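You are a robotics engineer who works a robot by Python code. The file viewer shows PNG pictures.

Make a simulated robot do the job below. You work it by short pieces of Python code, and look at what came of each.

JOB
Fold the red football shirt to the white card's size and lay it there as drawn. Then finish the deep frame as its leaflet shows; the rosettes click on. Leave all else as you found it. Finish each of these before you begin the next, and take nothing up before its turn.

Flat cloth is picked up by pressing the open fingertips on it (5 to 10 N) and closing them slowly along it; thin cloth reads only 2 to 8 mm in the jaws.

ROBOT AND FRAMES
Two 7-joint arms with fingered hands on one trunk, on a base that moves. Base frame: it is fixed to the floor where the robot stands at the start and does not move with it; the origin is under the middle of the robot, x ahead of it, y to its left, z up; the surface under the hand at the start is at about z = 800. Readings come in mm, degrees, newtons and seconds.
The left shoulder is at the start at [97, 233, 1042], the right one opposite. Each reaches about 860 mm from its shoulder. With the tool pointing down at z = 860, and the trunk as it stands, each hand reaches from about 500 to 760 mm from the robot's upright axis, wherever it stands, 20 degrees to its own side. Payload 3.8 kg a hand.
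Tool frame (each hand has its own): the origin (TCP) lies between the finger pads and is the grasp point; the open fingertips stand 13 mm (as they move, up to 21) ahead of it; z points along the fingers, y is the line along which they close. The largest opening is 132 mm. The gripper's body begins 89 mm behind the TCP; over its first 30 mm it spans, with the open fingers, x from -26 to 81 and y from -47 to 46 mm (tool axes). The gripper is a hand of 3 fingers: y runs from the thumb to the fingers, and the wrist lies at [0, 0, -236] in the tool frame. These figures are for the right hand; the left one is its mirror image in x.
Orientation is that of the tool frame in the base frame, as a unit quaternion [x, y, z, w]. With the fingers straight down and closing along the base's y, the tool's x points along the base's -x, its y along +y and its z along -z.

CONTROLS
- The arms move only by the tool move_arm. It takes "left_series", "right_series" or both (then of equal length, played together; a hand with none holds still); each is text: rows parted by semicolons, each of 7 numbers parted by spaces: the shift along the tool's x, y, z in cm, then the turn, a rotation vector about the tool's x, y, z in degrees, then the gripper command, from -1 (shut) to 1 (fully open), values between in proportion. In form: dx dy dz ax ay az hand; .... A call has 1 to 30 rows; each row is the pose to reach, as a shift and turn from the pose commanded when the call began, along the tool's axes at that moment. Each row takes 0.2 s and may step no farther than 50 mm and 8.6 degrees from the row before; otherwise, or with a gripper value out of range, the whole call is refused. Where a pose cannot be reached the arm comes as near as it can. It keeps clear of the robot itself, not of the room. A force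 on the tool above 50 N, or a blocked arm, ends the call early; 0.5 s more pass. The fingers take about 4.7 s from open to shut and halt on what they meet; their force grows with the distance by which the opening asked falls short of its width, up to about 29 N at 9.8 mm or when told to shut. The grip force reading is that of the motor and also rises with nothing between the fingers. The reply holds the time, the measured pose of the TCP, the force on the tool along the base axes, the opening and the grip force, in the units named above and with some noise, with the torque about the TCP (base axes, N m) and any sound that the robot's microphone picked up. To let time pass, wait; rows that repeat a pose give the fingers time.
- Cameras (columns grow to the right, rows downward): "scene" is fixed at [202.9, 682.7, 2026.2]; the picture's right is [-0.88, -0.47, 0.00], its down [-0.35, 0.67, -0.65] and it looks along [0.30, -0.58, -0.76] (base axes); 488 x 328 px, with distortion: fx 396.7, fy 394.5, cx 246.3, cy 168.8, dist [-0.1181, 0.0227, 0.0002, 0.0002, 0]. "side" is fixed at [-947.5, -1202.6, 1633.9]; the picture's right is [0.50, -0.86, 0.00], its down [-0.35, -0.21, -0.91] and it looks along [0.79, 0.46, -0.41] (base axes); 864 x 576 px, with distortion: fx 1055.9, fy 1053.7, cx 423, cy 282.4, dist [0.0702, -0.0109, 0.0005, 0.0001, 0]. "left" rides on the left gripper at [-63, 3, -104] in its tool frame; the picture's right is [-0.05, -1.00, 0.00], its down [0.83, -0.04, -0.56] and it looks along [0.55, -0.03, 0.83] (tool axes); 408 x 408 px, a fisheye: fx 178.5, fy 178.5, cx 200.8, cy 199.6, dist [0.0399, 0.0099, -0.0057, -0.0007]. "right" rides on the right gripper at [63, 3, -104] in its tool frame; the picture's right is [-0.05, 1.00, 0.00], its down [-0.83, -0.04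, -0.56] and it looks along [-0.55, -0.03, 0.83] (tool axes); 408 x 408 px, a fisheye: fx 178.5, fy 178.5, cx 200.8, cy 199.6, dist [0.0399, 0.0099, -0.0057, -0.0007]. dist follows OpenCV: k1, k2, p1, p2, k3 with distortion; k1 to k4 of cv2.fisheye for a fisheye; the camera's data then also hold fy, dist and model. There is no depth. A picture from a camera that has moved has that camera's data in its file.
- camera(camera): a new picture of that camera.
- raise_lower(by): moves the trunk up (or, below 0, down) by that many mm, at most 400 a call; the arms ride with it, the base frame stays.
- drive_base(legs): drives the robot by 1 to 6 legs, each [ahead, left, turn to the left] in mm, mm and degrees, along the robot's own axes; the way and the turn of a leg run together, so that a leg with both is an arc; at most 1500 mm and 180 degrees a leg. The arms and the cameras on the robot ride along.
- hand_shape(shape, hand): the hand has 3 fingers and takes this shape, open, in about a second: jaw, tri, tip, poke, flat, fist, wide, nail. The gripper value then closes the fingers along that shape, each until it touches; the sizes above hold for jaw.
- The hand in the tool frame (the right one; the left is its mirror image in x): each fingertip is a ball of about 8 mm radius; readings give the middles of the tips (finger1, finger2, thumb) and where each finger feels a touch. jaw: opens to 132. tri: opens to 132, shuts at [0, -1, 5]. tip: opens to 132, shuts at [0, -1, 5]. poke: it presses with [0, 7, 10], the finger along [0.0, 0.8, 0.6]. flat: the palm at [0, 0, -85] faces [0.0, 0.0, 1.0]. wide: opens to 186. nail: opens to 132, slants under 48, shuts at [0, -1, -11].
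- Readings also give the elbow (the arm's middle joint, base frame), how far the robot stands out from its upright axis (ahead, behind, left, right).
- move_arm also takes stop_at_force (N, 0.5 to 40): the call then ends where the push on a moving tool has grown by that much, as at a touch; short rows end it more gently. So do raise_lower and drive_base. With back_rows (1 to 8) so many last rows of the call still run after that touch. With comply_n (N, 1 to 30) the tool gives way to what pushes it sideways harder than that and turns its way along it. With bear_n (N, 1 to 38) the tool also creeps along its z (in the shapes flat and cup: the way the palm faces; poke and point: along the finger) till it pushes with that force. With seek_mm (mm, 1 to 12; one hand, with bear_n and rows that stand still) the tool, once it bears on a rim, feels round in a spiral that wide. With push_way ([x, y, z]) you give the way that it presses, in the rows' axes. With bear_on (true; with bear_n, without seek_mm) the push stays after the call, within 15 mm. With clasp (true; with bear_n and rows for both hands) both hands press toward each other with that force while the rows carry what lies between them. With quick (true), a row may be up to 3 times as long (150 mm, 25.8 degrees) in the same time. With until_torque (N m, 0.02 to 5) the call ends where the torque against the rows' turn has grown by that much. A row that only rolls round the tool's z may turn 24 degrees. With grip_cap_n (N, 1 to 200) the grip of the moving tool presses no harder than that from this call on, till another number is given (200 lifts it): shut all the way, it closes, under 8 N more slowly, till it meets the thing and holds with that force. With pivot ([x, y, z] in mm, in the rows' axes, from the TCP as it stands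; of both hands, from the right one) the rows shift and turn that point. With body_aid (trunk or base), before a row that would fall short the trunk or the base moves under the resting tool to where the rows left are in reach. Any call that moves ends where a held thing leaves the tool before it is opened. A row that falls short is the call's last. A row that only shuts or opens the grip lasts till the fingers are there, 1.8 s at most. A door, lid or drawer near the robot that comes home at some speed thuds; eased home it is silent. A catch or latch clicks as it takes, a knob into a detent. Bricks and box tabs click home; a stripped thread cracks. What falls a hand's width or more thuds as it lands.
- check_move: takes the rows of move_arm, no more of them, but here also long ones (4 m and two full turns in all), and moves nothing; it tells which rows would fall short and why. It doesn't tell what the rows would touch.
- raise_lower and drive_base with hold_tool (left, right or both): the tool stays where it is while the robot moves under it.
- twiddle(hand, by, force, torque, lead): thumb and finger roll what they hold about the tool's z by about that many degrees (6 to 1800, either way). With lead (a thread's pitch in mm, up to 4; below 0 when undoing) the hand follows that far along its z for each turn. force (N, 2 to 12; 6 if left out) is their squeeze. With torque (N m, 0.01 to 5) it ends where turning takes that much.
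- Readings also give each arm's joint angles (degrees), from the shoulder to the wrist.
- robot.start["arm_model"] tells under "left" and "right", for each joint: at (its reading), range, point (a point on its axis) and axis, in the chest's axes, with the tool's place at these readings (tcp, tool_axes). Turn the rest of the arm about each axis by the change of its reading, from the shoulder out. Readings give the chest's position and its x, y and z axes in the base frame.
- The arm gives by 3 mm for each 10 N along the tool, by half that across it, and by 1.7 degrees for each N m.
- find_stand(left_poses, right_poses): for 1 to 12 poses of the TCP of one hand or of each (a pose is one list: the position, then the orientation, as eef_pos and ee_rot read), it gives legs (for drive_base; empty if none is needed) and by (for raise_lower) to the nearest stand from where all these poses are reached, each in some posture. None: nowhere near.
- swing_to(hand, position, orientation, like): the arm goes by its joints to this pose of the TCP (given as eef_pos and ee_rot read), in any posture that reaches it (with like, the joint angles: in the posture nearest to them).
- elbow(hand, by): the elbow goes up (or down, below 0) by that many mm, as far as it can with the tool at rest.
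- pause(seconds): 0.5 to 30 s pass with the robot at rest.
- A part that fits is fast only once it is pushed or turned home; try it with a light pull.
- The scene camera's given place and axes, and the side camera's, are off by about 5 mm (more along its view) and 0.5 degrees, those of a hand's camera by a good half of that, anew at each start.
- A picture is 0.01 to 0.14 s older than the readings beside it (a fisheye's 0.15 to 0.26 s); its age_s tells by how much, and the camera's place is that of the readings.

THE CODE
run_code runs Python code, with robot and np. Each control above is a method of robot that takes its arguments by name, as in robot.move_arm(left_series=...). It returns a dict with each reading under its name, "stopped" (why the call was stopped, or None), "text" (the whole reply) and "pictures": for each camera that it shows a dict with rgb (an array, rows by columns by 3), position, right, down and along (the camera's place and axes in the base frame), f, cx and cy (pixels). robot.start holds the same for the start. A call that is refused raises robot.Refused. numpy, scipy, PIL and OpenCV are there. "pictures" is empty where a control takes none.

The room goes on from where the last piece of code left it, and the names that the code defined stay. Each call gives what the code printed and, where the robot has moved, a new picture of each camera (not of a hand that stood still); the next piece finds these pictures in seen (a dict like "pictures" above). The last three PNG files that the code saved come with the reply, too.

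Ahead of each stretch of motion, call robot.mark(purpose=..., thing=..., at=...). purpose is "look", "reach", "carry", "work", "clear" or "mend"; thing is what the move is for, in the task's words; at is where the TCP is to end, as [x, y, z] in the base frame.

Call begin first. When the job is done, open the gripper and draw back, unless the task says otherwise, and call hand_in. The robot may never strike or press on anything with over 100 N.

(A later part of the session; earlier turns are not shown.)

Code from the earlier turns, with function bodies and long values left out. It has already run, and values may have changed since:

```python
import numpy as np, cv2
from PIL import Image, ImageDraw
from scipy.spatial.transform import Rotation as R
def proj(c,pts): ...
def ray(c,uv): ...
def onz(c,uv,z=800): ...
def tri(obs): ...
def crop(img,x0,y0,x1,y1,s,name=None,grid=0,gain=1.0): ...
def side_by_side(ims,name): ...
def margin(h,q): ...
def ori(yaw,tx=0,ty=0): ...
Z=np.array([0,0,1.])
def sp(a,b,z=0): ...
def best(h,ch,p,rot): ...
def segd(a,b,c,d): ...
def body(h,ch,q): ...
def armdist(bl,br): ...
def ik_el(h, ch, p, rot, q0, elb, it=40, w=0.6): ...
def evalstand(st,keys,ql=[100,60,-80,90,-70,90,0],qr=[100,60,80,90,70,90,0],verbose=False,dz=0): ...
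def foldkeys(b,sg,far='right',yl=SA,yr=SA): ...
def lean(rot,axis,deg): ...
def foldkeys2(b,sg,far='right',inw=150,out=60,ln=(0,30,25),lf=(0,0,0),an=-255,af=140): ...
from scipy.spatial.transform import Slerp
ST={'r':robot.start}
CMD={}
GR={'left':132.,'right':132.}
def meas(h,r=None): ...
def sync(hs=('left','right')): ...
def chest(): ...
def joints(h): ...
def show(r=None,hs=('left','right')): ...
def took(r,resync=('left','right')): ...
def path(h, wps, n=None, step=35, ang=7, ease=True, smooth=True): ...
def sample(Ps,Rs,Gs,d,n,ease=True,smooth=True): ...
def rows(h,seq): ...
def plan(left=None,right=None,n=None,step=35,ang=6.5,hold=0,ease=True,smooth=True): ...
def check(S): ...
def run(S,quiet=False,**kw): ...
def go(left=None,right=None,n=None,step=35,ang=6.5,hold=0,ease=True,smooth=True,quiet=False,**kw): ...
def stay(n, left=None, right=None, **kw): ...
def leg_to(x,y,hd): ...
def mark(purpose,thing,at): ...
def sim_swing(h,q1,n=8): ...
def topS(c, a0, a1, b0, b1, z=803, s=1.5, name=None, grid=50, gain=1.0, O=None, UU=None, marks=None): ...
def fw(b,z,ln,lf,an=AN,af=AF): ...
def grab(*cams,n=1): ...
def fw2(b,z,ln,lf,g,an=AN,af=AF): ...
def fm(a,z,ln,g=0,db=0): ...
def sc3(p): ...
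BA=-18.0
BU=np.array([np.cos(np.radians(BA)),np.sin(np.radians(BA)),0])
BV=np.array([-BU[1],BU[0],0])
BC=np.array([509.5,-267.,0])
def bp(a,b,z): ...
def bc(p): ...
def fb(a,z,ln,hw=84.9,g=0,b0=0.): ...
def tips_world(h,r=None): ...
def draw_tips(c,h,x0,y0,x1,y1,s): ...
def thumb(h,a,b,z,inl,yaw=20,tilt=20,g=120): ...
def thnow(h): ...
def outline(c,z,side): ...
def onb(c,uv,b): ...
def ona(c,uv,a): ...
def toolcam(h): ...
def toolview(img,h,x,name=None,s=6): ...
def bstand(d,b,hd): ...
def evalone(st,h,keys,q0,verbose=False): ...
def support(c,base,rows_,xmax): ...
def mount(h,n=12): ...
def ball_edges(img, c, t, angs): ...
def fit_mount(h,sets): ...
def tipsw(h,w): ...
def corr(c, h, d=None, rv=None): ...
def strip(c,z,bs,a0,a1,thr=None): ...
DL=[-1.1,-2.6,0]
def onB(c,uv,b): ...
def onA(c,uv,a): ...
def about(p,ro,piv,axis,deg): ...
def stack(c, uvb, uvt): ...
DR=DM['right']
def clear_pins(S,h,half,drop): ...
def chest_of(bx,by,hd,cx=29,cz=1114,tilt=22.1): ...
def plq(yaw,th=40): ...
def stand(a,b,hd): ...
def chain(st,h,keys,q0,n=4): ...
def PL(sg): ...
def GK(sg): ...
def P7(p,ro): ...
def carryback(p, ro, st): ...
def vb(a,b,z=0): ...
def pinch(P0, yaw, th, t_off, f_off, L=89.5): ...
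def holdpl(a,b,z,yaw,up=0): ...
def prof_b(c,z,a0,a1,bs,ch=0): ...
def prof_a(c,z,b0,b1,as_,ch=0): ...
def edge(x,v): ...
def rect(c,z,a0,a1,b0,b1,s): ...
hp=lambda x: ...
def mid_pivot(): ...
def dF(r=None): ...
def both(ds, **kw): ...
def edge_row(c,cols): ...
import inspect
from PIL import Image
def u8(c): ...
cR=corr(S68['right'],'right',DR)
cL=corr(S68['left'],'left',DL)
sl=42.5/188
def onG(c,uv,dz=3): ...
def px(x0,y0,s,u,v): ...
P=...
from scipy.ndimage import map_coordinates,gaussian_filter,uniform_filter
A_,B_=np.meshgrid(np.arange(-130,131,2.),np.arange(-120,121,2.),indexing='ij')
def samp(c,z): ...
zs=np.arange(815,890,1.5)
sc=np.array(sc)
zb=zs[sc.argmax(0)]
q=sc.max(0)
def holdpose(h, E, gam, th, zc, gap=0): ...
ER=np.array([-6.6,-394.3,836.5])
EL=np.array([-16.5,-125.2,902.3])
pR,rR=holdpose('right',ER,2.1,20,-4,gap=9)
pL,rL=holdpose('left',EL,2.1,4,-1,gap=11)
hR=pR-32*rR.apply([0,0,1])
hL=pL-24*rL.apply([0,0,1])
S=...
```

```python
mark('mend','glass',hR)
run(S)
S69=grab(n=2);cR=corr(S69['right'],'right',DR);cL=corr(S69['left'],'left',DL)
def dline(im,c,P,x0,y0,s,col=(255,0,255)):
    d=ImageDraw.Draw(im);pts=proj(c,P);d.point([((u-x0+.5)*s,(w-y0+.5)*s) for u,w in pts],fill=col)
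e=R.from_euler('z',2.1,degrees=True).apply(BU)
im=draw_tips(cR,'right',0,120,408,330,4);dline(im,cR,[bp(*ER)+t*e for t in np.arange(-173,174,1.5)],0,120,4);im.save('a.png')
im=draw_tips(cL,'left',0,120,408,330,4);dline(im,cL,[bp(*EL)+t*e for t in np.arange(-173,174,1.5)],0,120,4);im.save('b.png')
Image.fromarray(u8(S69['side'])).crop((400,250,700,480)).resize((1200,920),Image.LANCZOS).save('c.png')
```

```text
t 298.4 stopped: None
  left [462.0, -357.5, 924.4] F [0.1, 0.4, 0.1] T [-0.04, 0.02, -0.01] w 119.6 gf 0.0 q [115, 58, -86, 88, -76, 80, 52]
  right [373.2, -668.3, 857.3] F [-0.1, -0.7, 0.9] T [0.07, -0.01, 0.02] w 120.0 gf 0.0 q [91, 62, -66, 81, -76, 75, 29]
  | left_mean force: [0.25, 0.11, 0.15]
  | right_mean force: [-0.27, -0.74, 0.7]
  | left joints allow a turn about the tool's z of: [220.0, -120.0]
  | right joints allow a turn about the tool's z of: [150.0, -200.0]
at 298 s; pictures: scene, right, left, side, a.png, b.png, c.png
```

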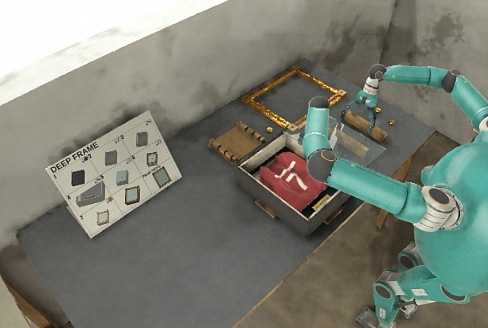

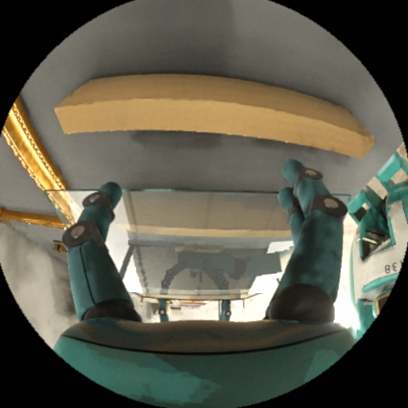

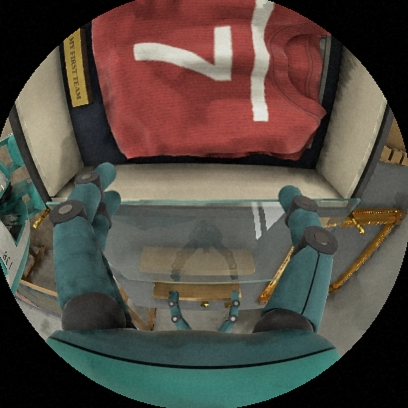

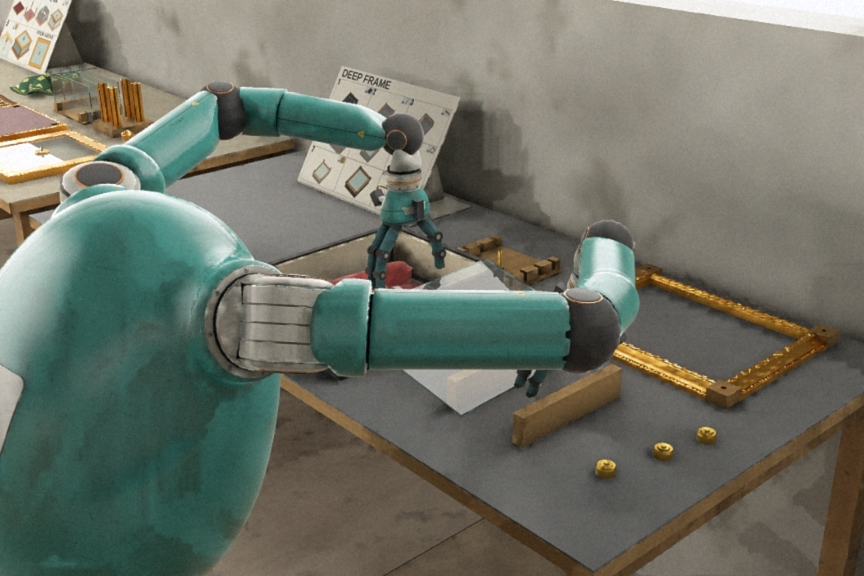

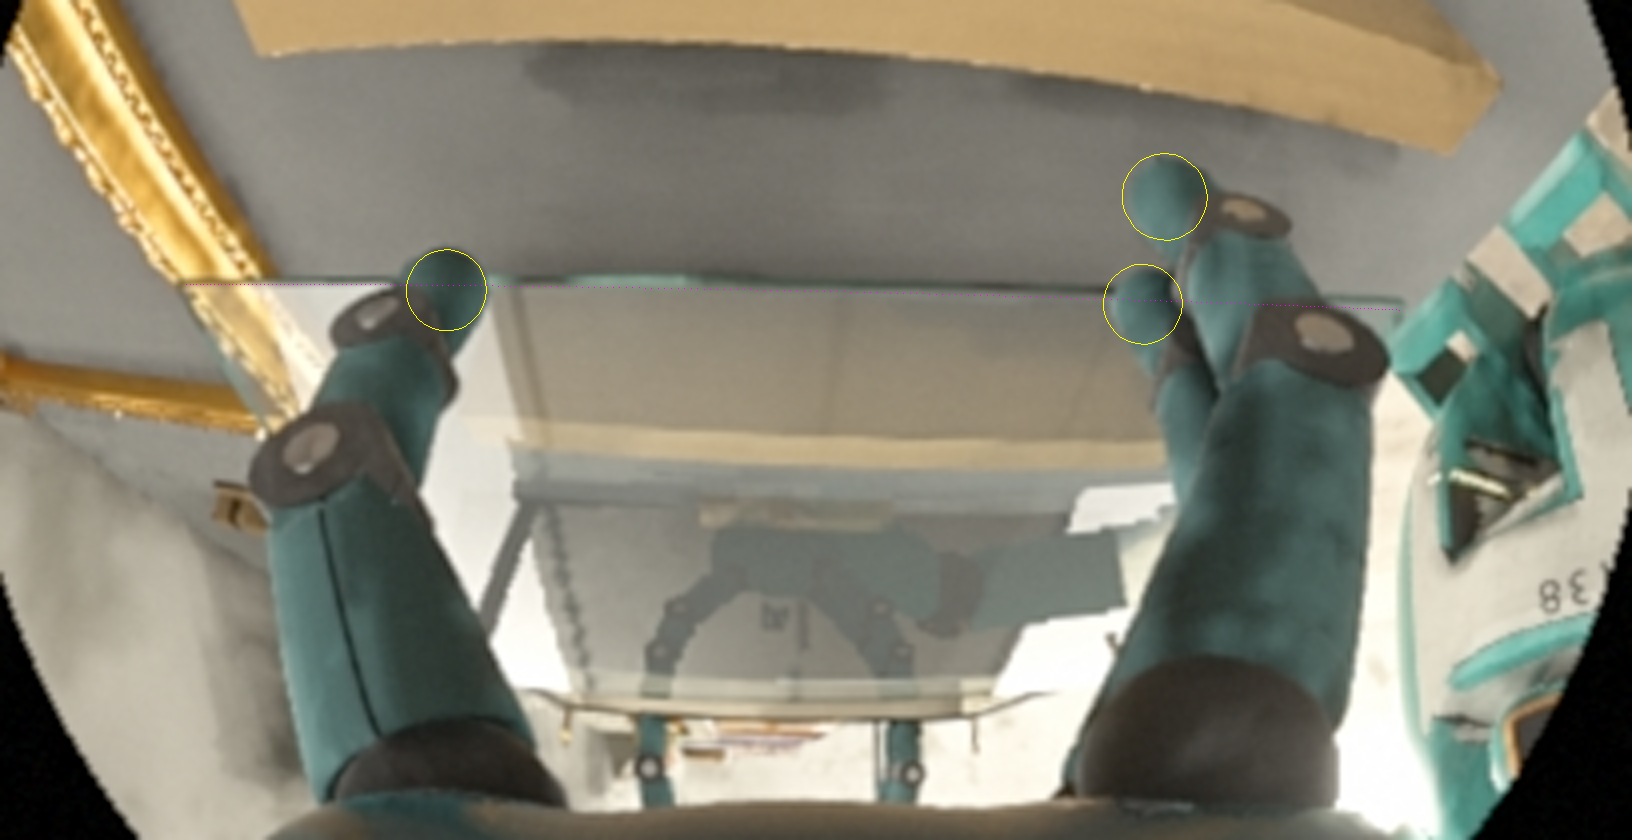

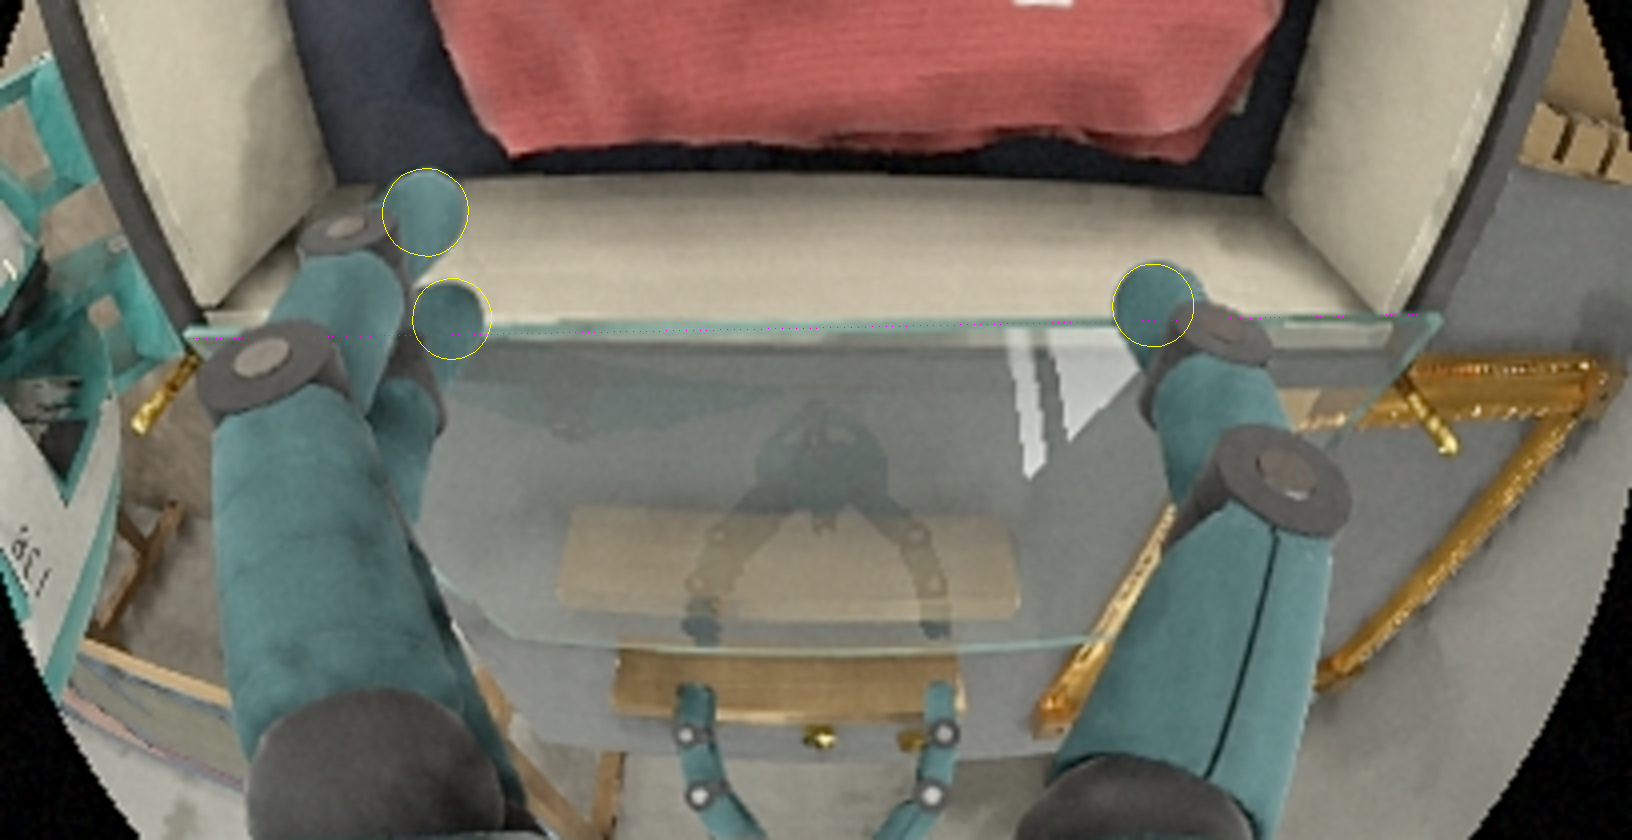

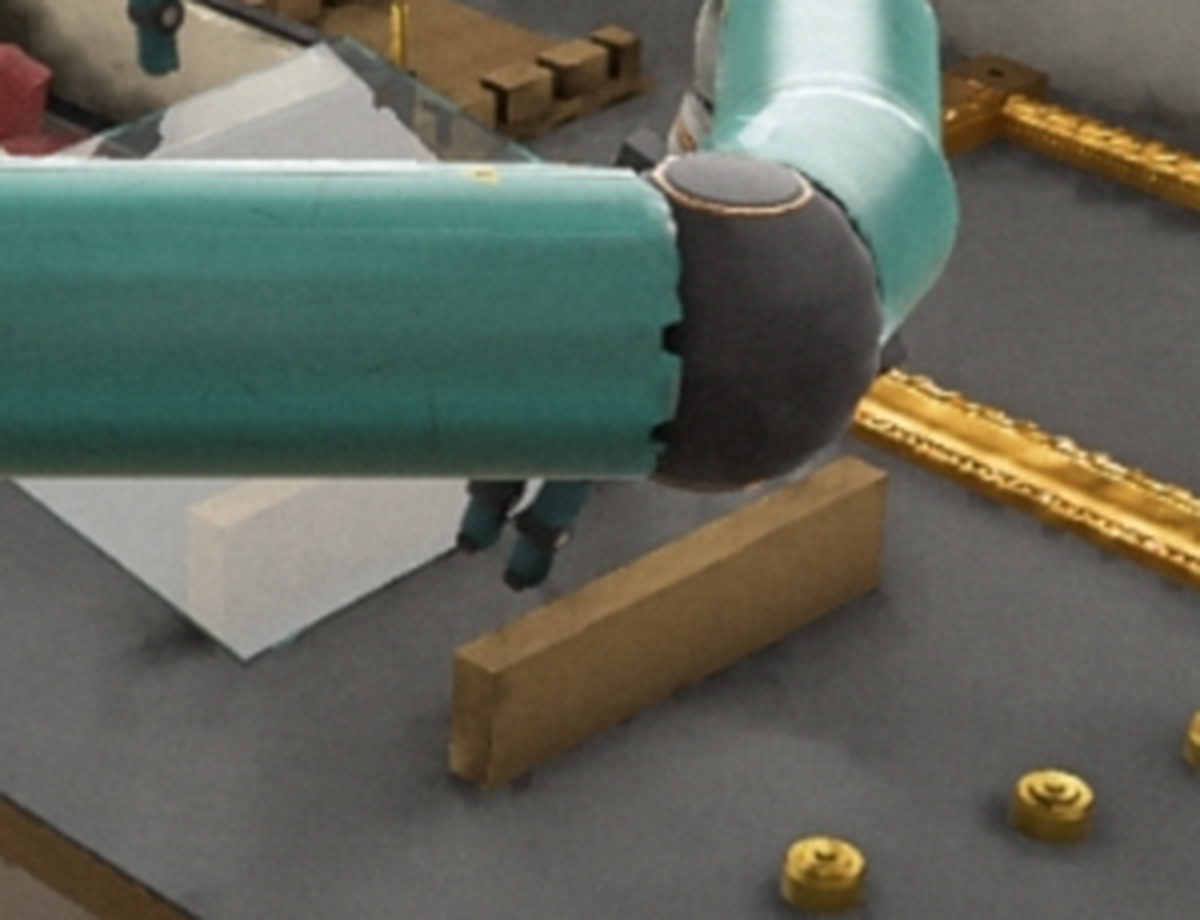

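```python
def edge_from_corners(c,uvn,uvf,L=346,dz=2.9):
    o=np.asarray(c['position']);dn=np.ravel(ray(c,uvn));df=np.ravel(ray(c,uvf))
    from scipy.optimize import fsolve
    f=lambda t:[np.linalg.norm(t[1]*df-t[0]*dn)-L,(t[1]*df-t[0]*dn)[2]-dz]
    t=fsolve(f,[220,220]);return bc(o+t[0]*dn),bc(o+t[1]*df),bc(o+(t[0]*dn+t[1]*df)/2)
print('R',edge_from_corners(cR,px(0,120,4,1403,302),px(0,120,4,181,281)))
print('L',edge_from_corners(cL,px(0,120,4,186,331),px(0,120,4,1442,318)))
print('bar2 top inner/bottom', bc(onz(cR,px(0,120,4,258,55),800)),bc(onz(cR,px(0,120,4,1452,152),800)),bc(onz(cR,px(0,120,4,1502,82),847)))
dF()
```

```text
R (array([-180.1, -402.6,  835.1]), array([ 165.7, -391.2,  838. ]), array([  -7.2, -396.9,  836.5]))
L (array([-188. , -128.1,  903.1]), array([ 157.8, -117.5,  906. ]), array([ -15.1, -122.8,  904.5]))
bar2 top inner/bottom [ 132.2 -436.5  800. ] [-201.5 -433.4  800. ] [-132.  -481.5  847. ]
   left [ -17.2 -100.7  924.4] dF [ 0.1 -0.   0.2] T [-0.04  0.01 -0.01]
   right [  -5.6 -423.8  857.3] dF [-0.3 -0.2  0.4] T [0.07 0.01 0.02]
at 298 s; pictures: none, as the robot has not moved
```

```python
ER=np.array([-7.2,-396.7,836.5]);EL=np.array([-15.6,-123.5,904.0]);GAM=1.9
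pR,rR=holdpose('right',ER,GAM,20,-2,gap=7.5);pL,rL=holdpose('left',EL,GAM,4,-1,gap=7.5)
print(bc(pR),bc(pL))
r=go(left=[(pL,rL,120)],right=[(pR,rR,120)],n=6,hold=2,stop_at_force=2.5)
dF()
```

```text
[  -6.  -414.6  830.6] [ -16.2 -104.3  902.2]
t 300.3 stopped: None
  left [461.4, -360.9, 902.0] F [0.2, 0.2, 0.2] T [-0.02, 0.04, -0.01] w 119.6 gf 0.1 q [113, 57, -87, 88, -77, 78, 53]
  right [375.7, -658.5, 828.4] F [-0.3, -1.0, 0.5] T [0.15, -0.05, 0.0] w 120.0 gf 0.1 q [89, 59, -67, 80, -78, 72, 30]
  | left_mean force: [0.26, 0.29, 0.09]
  | right_mean force: [-0.22, -1.0, 0.52]
  | left joints allow a turn about the tool's z of: [220.0, -120.0]
  | right joints allow a turn about the tool's z of: [140.0, -200.0]
   left [ -16.7 -104.2  902. ] dF [0.  0.2 0.2] T [-0.03  0.03 -0.01]
   right [  -6.3 -413.7  828.4] dF [-0.2 -0.4  0.2] T [ 0.16 -0.    0.  ]
at 300 s; pictures: scene, right, left, side
```

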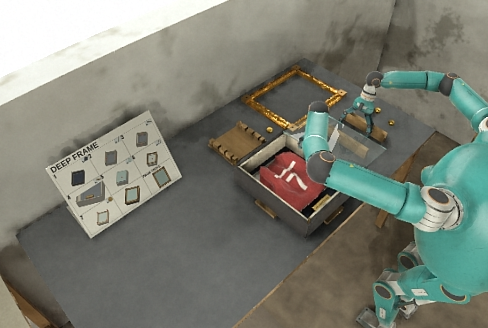

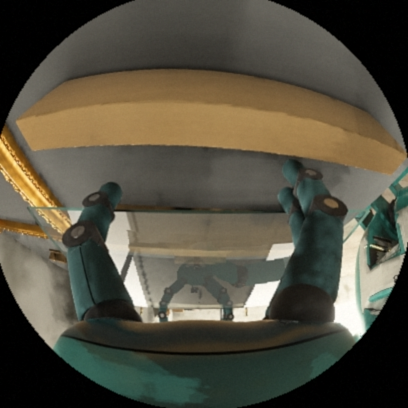

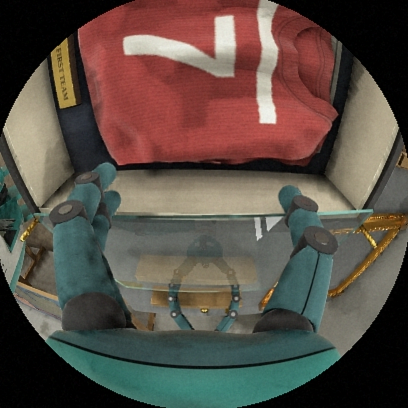

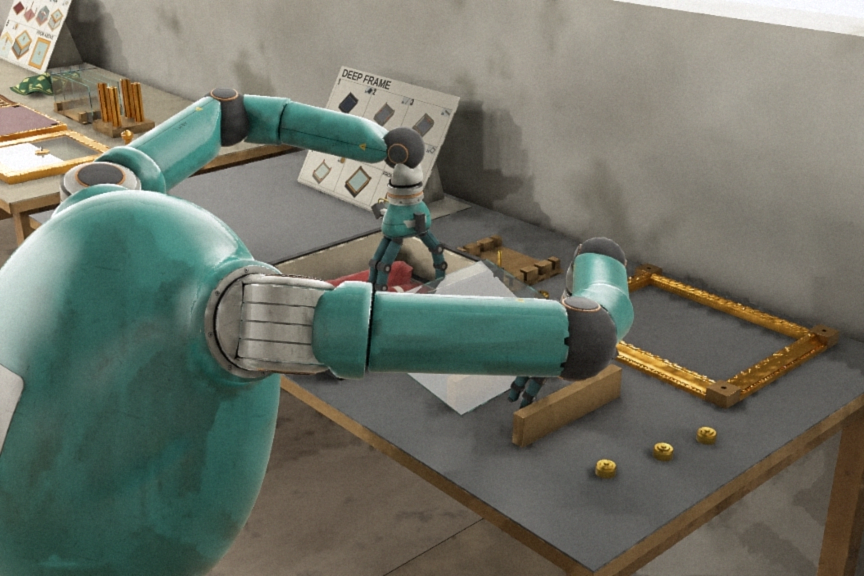

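```python
sync();F0={h:np.array(ST['r'][h+'_mean force']) for h in ('left','right')}
r=run(both([(0,0,0)]*7),clasp=True,bear_n=12);dF()
```

```text
t 301.9 stopped: None
  left [460.4, -368.2, 899.3] F [3.5, 10.5, 1.8] T [-0.06, 0.03, 0.03] w 119.6 gf 0.0 q [113, 55, -87, 87, -78, 78, 54]
  right [377.4, -653.2, 829.8] F [-3.9, -11.5, -1.8] T [0.14, -0.07, 0.04] w 120.8 gf 0.1 q [90, 59, -67, 81, -79, 73, 31]
  | left_mean force: [2.39, 6.66, 1.27]
  | left_touch: [-, [17.3, 68.0, 0.4], [7.0, -70.1, -2.0]]
  | right_mean force: [-2.59, -7.83, -0.95]
  | right_touch: [-, [-17.3, 67.6, 0.8], [-6.7, -69.1, -0.5]]
  | left joints allow a turn about the tool's z of: [220.0, -120.0]
  | right joints allow a turn about the tool's z of: [140.0, -200.0]
   left [ -15.4 -111.4  899.3] dF [0.1 6.7 1.2] T [-0.07  0.01  0.03]
   right [  -6.3 -408.1  829.8] dF [-0.1 -7.2 -1.5] T [ 0.15 -0.02  0.04]
at 302 s; pictures: scene, right, left, side
```

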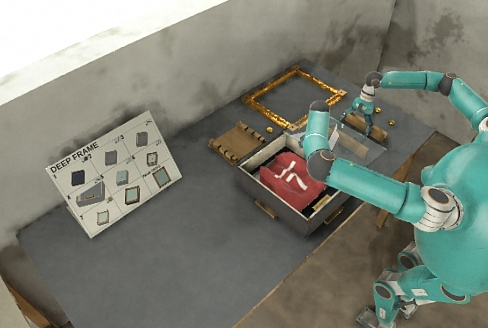

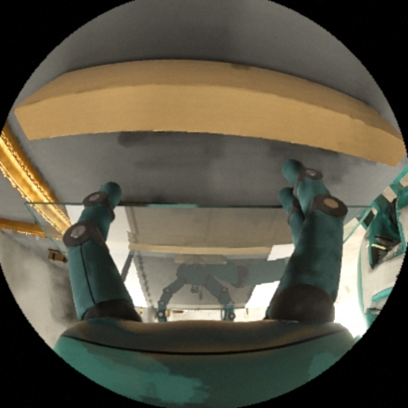

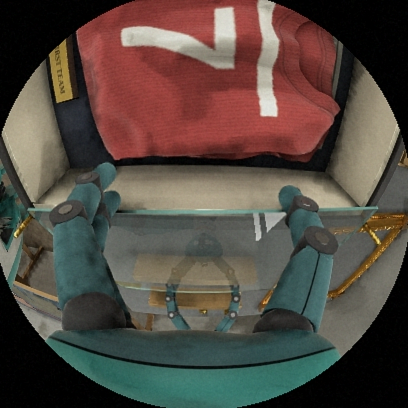

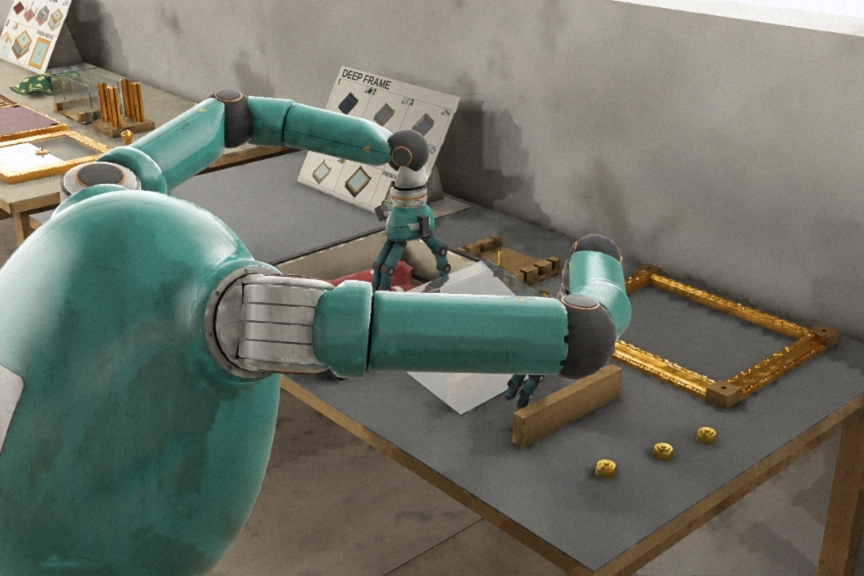

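```python
def cpt(h,r=None):
    r=r or ST['r'];T=[t for t in r[h+'_touch'] if t is not None and not isinstance(t,str)];return np.mean(np.array(T,float),0)
print(ST['r']['left_touch'])
cT={h:cpt(h) for h in ('left','right')}
def cw(h): p,ro=CMD[h];return p+ro.apply(cT[h])
def glasspath(CL1,CR1,dyaw=0,dthL=0,dthR=0,n=10,hold=2,prof=None):
    # contact points go to CL1 and toward CR1, their distance kept
    CL0,CR0=cw('left'),cw('right');L=np.linalg.norm(CL0-CR0);S={'left':[],'right':[]}
    u=np.arange(1,n+1)/n
    k=min(2.5,n/3)/n;uu=np.linspace(0,1,2001);v=np.clip(np.minimum(uu,1-uu)/k,0,1)*0.85+0.15;s=np.r_[0,np.cumsum((v[1:]+v[:-1])/2)];ss=np.interp(u,uu,s/s[-1])
    for s in list(ss)+[1]*hold:
        cl=CL0+(CL1-CL0)*s;cr=CR0+(CR1-CR0)*s;cr=cl+(cr-cl)/np.linalg.norm(cr-cl)*L
        for h,c,dt in (('left',cl,-dthL),('right',cr,dthR)):
            ro=lean(R.from_euler('z',dyaw*s,degrees=True)*CMD[h][1],BU,dt*s);S[h].append((c-ro.apply(cT[h]),ro,GR[h]))
    return S
print(bc(cw('left')),bc(cw('right')),np.linalg.norm(cw('left')-cw('right')))
for h in ('left','right'):
    p,ro=CMD[h];T=[p+ro.apply(t) for t in ST['r'][h+'_touch'] if t is not None and not isinstance(t,str)];d=T[1]-T[0];print(h,np.degrees(np.arctan2(d@BV,d@BU)),d[2])
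```

```text
[None, [17.3, 68.0, 0.4], [7.0, -70.1, -2.0]]
[ -14.9 -123.5  901. ] [  -6.8 -396.8  833.8] 281.52168197468933
left 1.872117663618303 2.027859175376875
right 1.6113967965332145 0.9095303886734882
at 302 s; pictures: none, as the robot has not moved
```

```python
S=glasspath(bp(-16.8,-104,901.3),bp(-17.2,-385.4,894.5),dyaw=-1.8,dthL=7,dthR=-4,n=13)
r=check(S)
if 'every row' in r['text']:
    mark('mend','glass',S['right'][-1][0])
    run(S,clasp=True,bear_n=12);dF();print(bc(cw('left')),bc(cw('right')))
```

```text
check: every row is in reach
left fingertips at the last pose, as now bent (base frame): [[404.0, -318.0, 890.0], [395.0, -340.0, 894.0], [527.0, -381.0, 895.0]]
right fingertips at the last pose, as now bent (base frame): [[304.0, -627.0, 882.0], [308.0, -604.0, 890.0], [439.0, -648.0, 891.0]]
t 305.4 stopped: None
  left [464.7, -350.3, 895.2] F [4.2, 10.5, -2.0] T [-0.02, -0.01, 0.05] w 119.2 gf 0.0 q [109, 61, -84, 89, -75, 74, 47]
  right [371.3, -637.7, 891.3] F [-3.9, -11.3, -0.9] T [0.14, 0.04, 0.01] w 119.4 gf 0.0 q [96, 60, -67, 86, -79, 79, 41]
  | left_mean force: [3.98, 10.4, -1.93]
  | left_touch: [-, [16.8, 67.1, 0.8], [7.8, -69.9, -0.9]]
  | right_mean force: [-3.73, -11.07, -0.87]
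  | right_touch: [-, [-17.6, 68.4, -0.2], [-6.8, -69.4, 0.3]]
  | left joints allow a turn about the tool's z of: [220.0, -130.0]
  | right joints allow a turn about the tool's z of: [130.0, -210.0]
   left [-16.9 -93.1 895.2] dF [ 0.4 10.8 -2. ] T [-0.02 -0.02  0.05]
   right [ -16.9 -395.3  891.3] dF [ -0.2 -10.7  -1.4] T [0.12 0.08 0.01]
[ -16.7 -104.9  898.3] [ -17.1 -383.7  894.5]
at 305 s; pictures: scene, right, left, side
```

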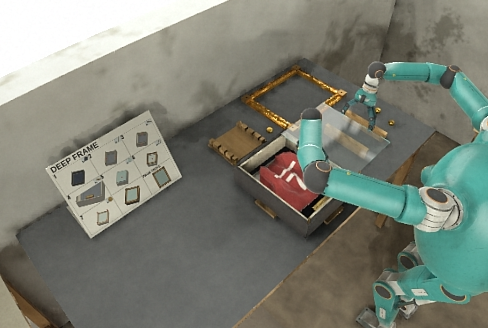

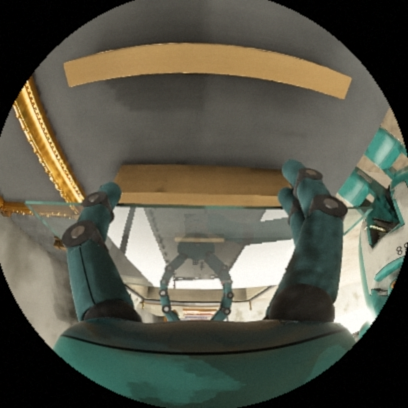

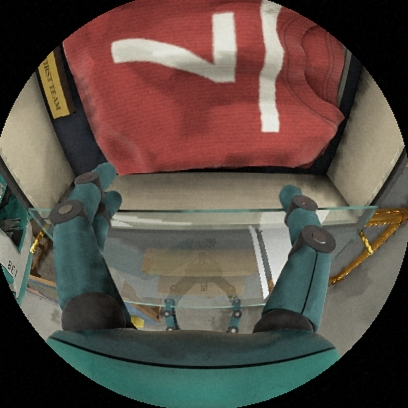

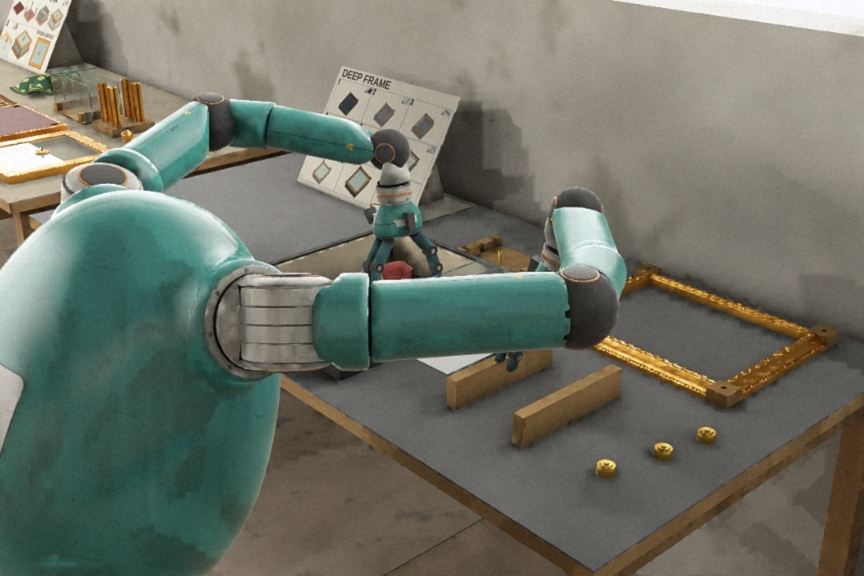

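```python
S70=grab('left','right',n=3);cR=corr(S70['right'],'right',DR);cL=corr(S70['left'],'left',DL)
side_by_side([crop(cL,5,180,105,290,8,gain=1.2),crop(cL,305,180,405,290,8,gain=1.2)],'a.png') if False else None
a=np.hstack([np.array(Image.fromarray(u8(cL)).crop(b).resize((800,880),Image.BICUBIC)) for b in ((5,180,105,290),(305,180,405,290))]);Image.fromarray(a).save('a.png')
a=np.hstack([np.array(Image.fromarray(u8(cR)).crop(b).resize((800,880),Image.BICUBIC)) for b in ((5,170,105,280),(305,170,405,280))]);Image.fromarray(a).save('b.png')
```

```text
at 305 s; pictures: a.png, b.png
```

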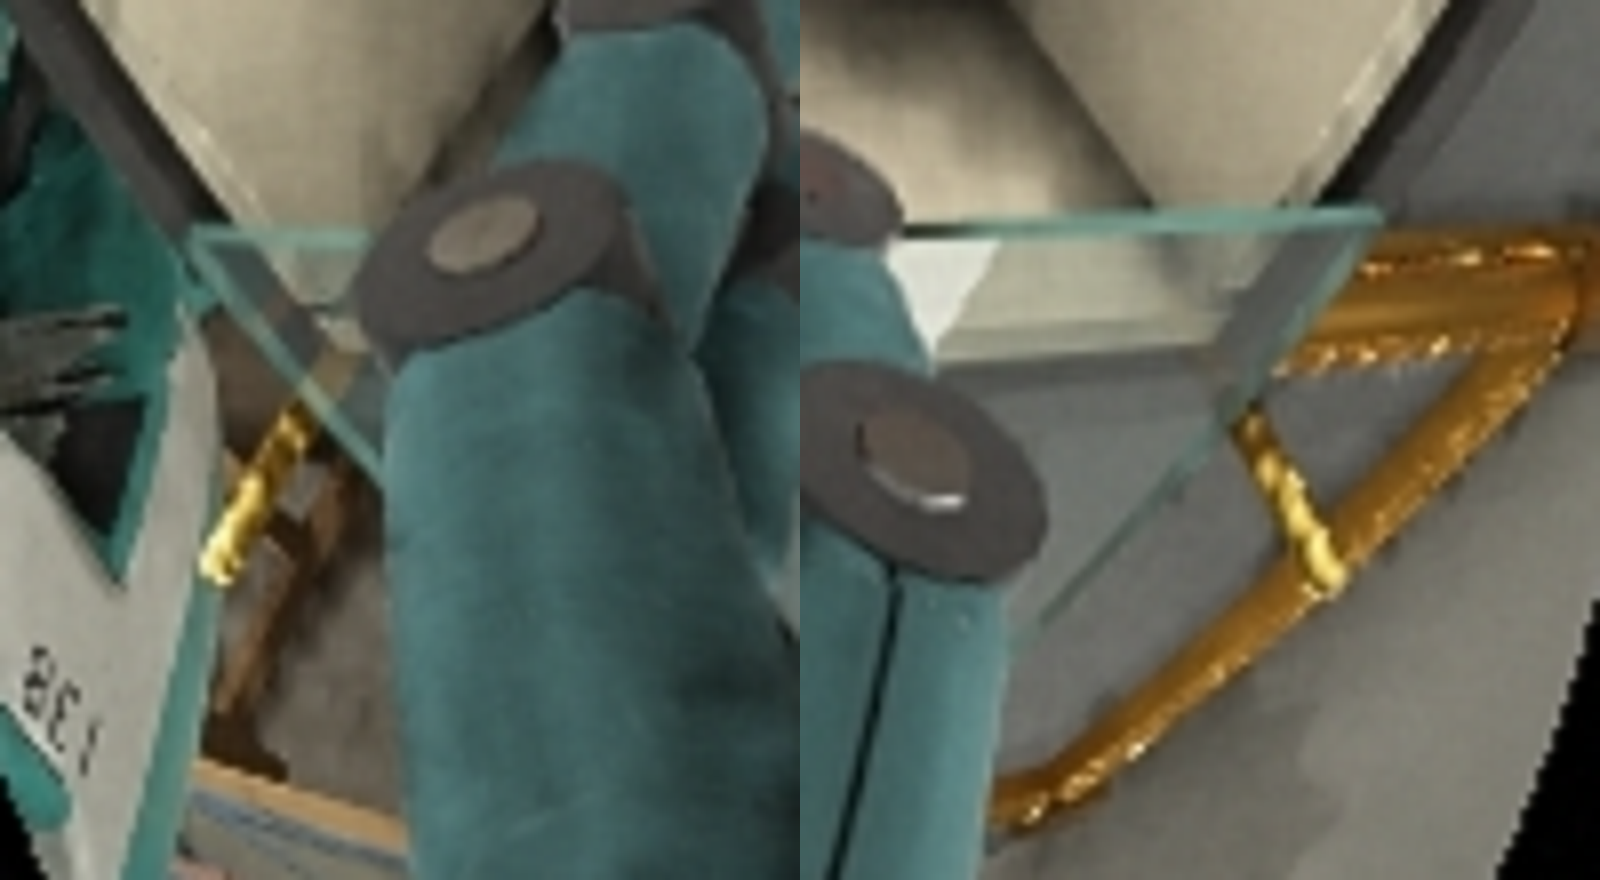

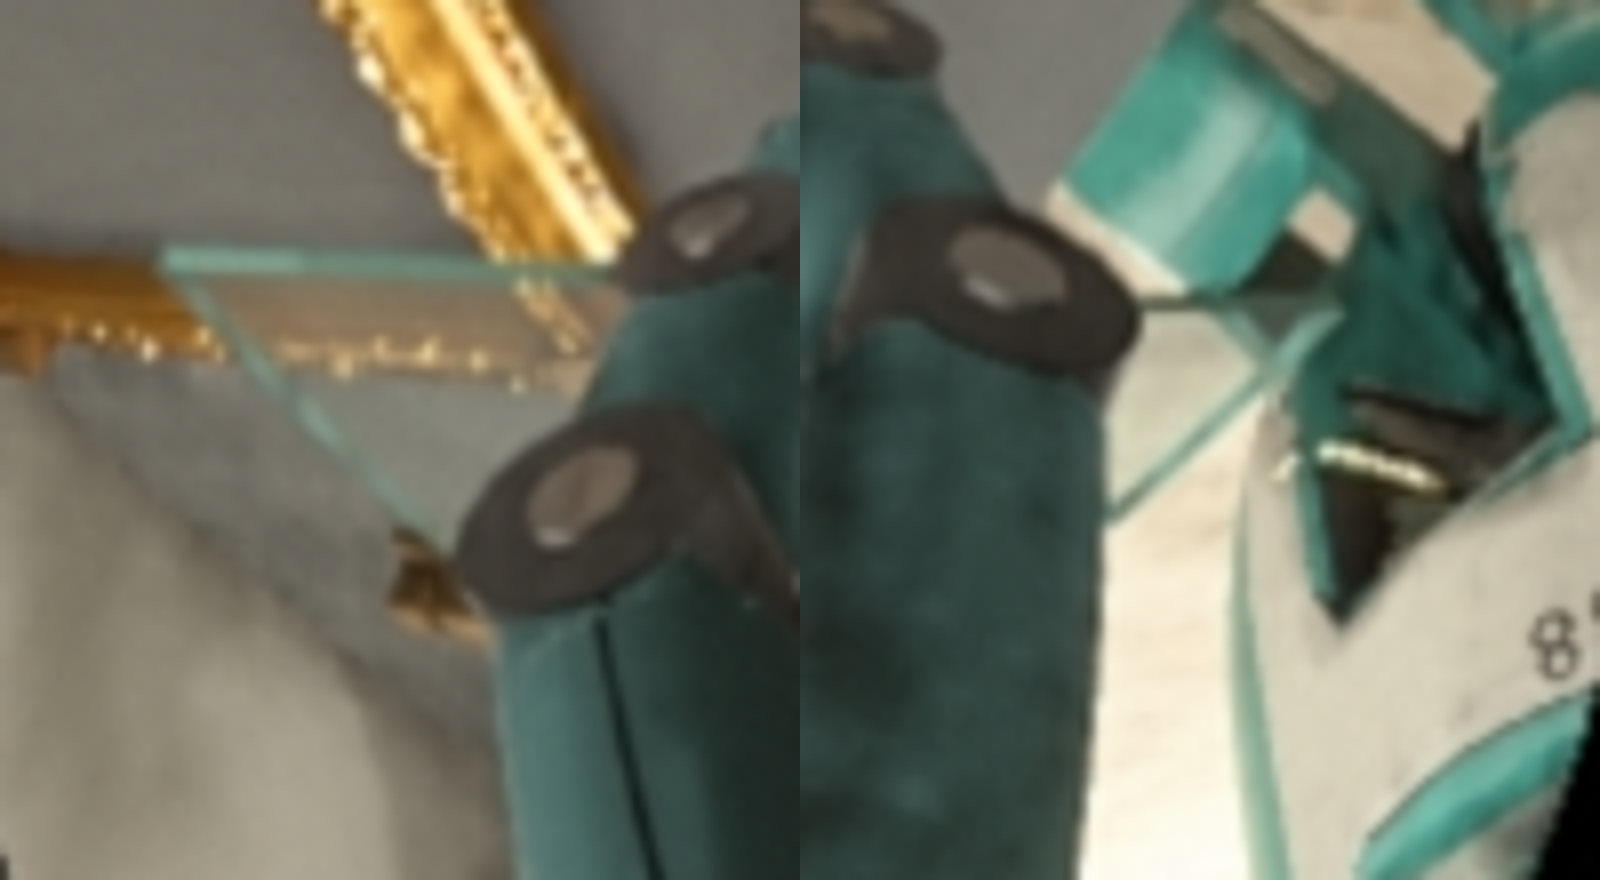

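```python
print('L',edge_from_corners(cL,px(5,180,8,187,236),px(305,180,8,1385-800,216),dz=0))
print('R',edge_from_corners(cR,px(305,170,8,1340-800,303),px(5,170,8,160,257),dz=0))
print('pins top L',bc(onz(cL,px(5,180,8,218,568),928)),bc(onz(cL,px(305,180,8,1327-800,580),928)))
cT={h:cpt(h) for h in ('left','right')}
S=glasspath(bp(-17,-5,904),bp(-17.2,-284,895),n=16)
r=check(S)
if 'every row' in r['text']:
    mark('carry','glass',S['right'][-1][0])
    run(S,clasp=True,bear_n=13);dF();print(bc(cw('left')),bc(cw('right')))
```

```text
L (array([-186.5, -103.2,  901.3]), array([ 159.5, -105.1,  901.3]), array([ -13.5, -104.2,  901.3]))
R (array([-190.4, -385. ,  898.7]), array([ 155.6, -385. ,  898.7]), array([ -17.4, -385. ,  898.7]))
pins top L [-193.7 -138.9  928. ] [ 166.9 -148.5  928. ]
check: every row is in reach
left fingertips at the last pose, as now bent (base frame): [[435.0, -224.0, 896.0], [426.0, -246.0, 902.0], [557.0, -287.0, 900.0]]
right fingertips at the last pose, as now bent (base frame): [[335.0, -530.0, 883.0], [341.0, -508.0, 891.0], [471.0, -552.0, 891.0]]
t 309.5 stopped: None
  left [495.6, -254.6, 902.1] F [4.6, 12.1, -1.7] T [-0.03, 0.02, 0.04] w 120.0 gf 0.0 q [105, 73, -82, 89, -73, 76, 35]
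  right [402.8, -541.8, 891.7] F [-4.4, -12.7, -1.3] T [0.12, 0.01, 0.07] w 120.4 gf 0.0 q [101, 48, -68, 83, -83, 78, 50]
  | left_mean force: [4.62, 12.15, -1.67]
  | left_touch: [-, [16.7, 68.1, 0.7], [7.1, -70.5, -1.7]]
  | right_mean force: [-4.5, -12.75, -1.23]
  | right_touch: [-, [-16.6, 67.9, 0.2], [-7.3, -69.8, 0.3]]
  | left joints allow a turn about the tool's z of: [210.0, -140.0]
  | right joints allow a turn about the tool's z of: [120.0, -220.0]
   left [-17.1   7.5 902.1] dF [ 0.5 12.6 -1.8] T [-0.03  0.01  0.04]
   right [ -16.6 -294.3  891.7] dF [ -0.4 -12.5  -1.8] T [0.11 0.05 0.07]
[-16.6  -4.6 904.5] [ -17.  -282.6  895.1]
at 310 s; pictures: scene, right, left, side
```

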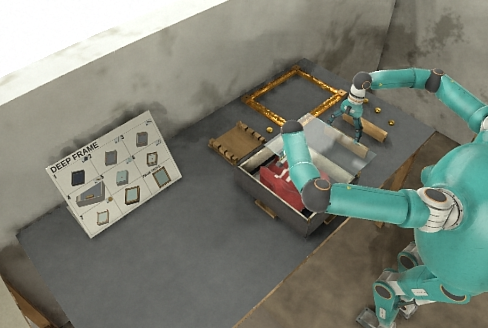

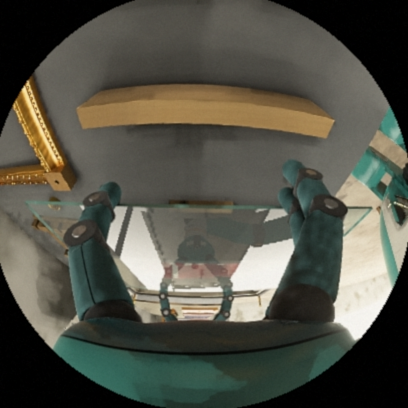

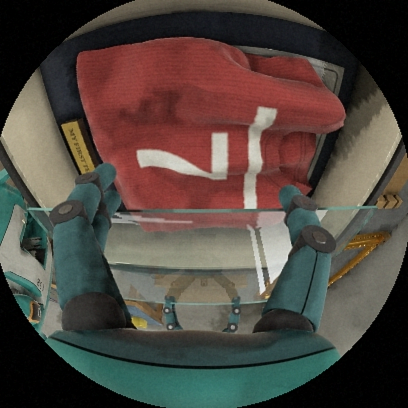

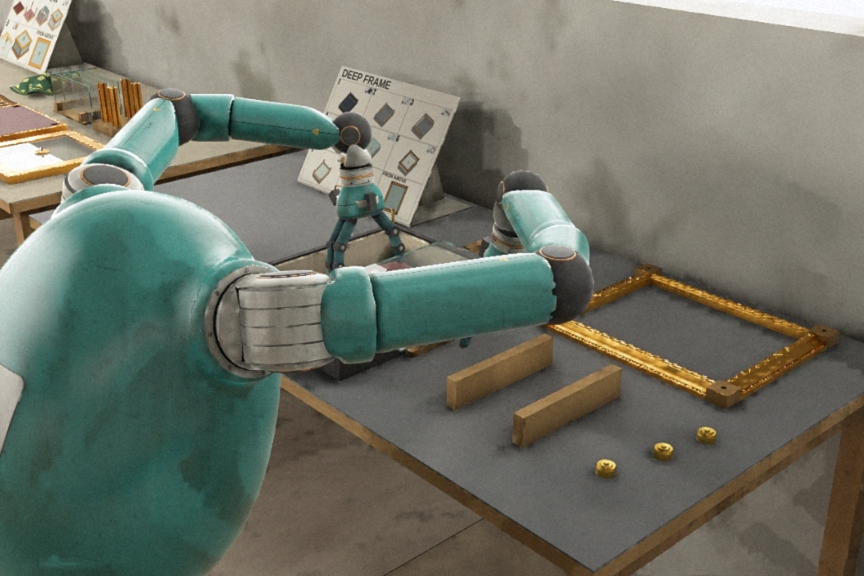

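```python
cT={h:cpt(h) for h in ('left','right')}
S=glasspath(bp(-17,76,903),bp(-17.2,-202,894),n=13)
r=check(S)
if 'every row' in r['text']:
    mark('carry','glass',S['right'][-1][0])
    run(S,clasp=True,bear_n=13);dF();print(bc(cw('left')),bc(cw('right')))
    S71=grab('left','right',n=3);cR=corr(S71['right'],'right',DR);cL=corr(S71['left'],'left',DL)
    a=np.hstack([np.array(Image.fromarray(u8(cL)).crop(b).resize((800,1280),Image.BICUBIC)) for b in ((5,110,105,270),(305,110,405,270))]);Image.fromarray(a).save('a.png')
    a=np.hstack([np.array(Image.fromarray(u8(cR)).crop(b).resize((800,880),Image.BICUBIC)) for b in ((5,180,105,290),(305,180,405,290))]);Image.fromarray(a).save('b.png')
```

```text
check: every row is in reach
left fingertips at the last pose, as now bent (base frame): [[459.0, -148.0, 895.0], [450.0, -170.0, 899.0], [581.0, -211.0, 900.0]]
right fingertips at the last pose, as now bent (base frame): [[359.0, -453.0, 882.0], [365.0, -431.0, 890.0], [495.0, -475.0, 890.0]]
t 313.0 stopped: None
  left [519.6, -178.6, 900.8] F [4.4, 11.9, -1.6] T [0.0, 0.01, 0.03] w 120.0 gf 0.0 q [101, 80, -81, 86, -71, 77, 24]
  right [427.3, -465.4, 890.8] F [-4.3, -12.8, -1.1] T [0.14, -0.01, 0.03] w 121.2 gf 0.0 q [105, 36, -70, 76, -85, 78, 55]
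  | left_mean force: [4.45, 11.83, -1.63]
  | left_touch: [-, [16.6, 68.2, 0.2], [6.7, -68.8, -1.2]]
  | right_mean force: [-4.25, -12.58, -0.87]
  | right_touch: [-, [-16.8, 68.3, 0.8], [-7.3, -69.2, 0.4]]
  | left joints allow a turn about the tool's z of: [190.0, -150.0]
  | right joints allow a turn about the tool's z of: [120.0, -220.0]
   left [-17.7  87.2 900.8] dF [ 0.4 12.3 -1.7] T [-0.    0.01  0.03]
   right [ -16.9 -214.1  890.8] dF [ -0.3 -12.3  -1.4] T [0.14 0.03 0.03]
[-17.4  75.6 903.6] [ -16.8 -202.5  893.9]
at 313 s; pictures: scene, right, left, side, a.png, b.png
```

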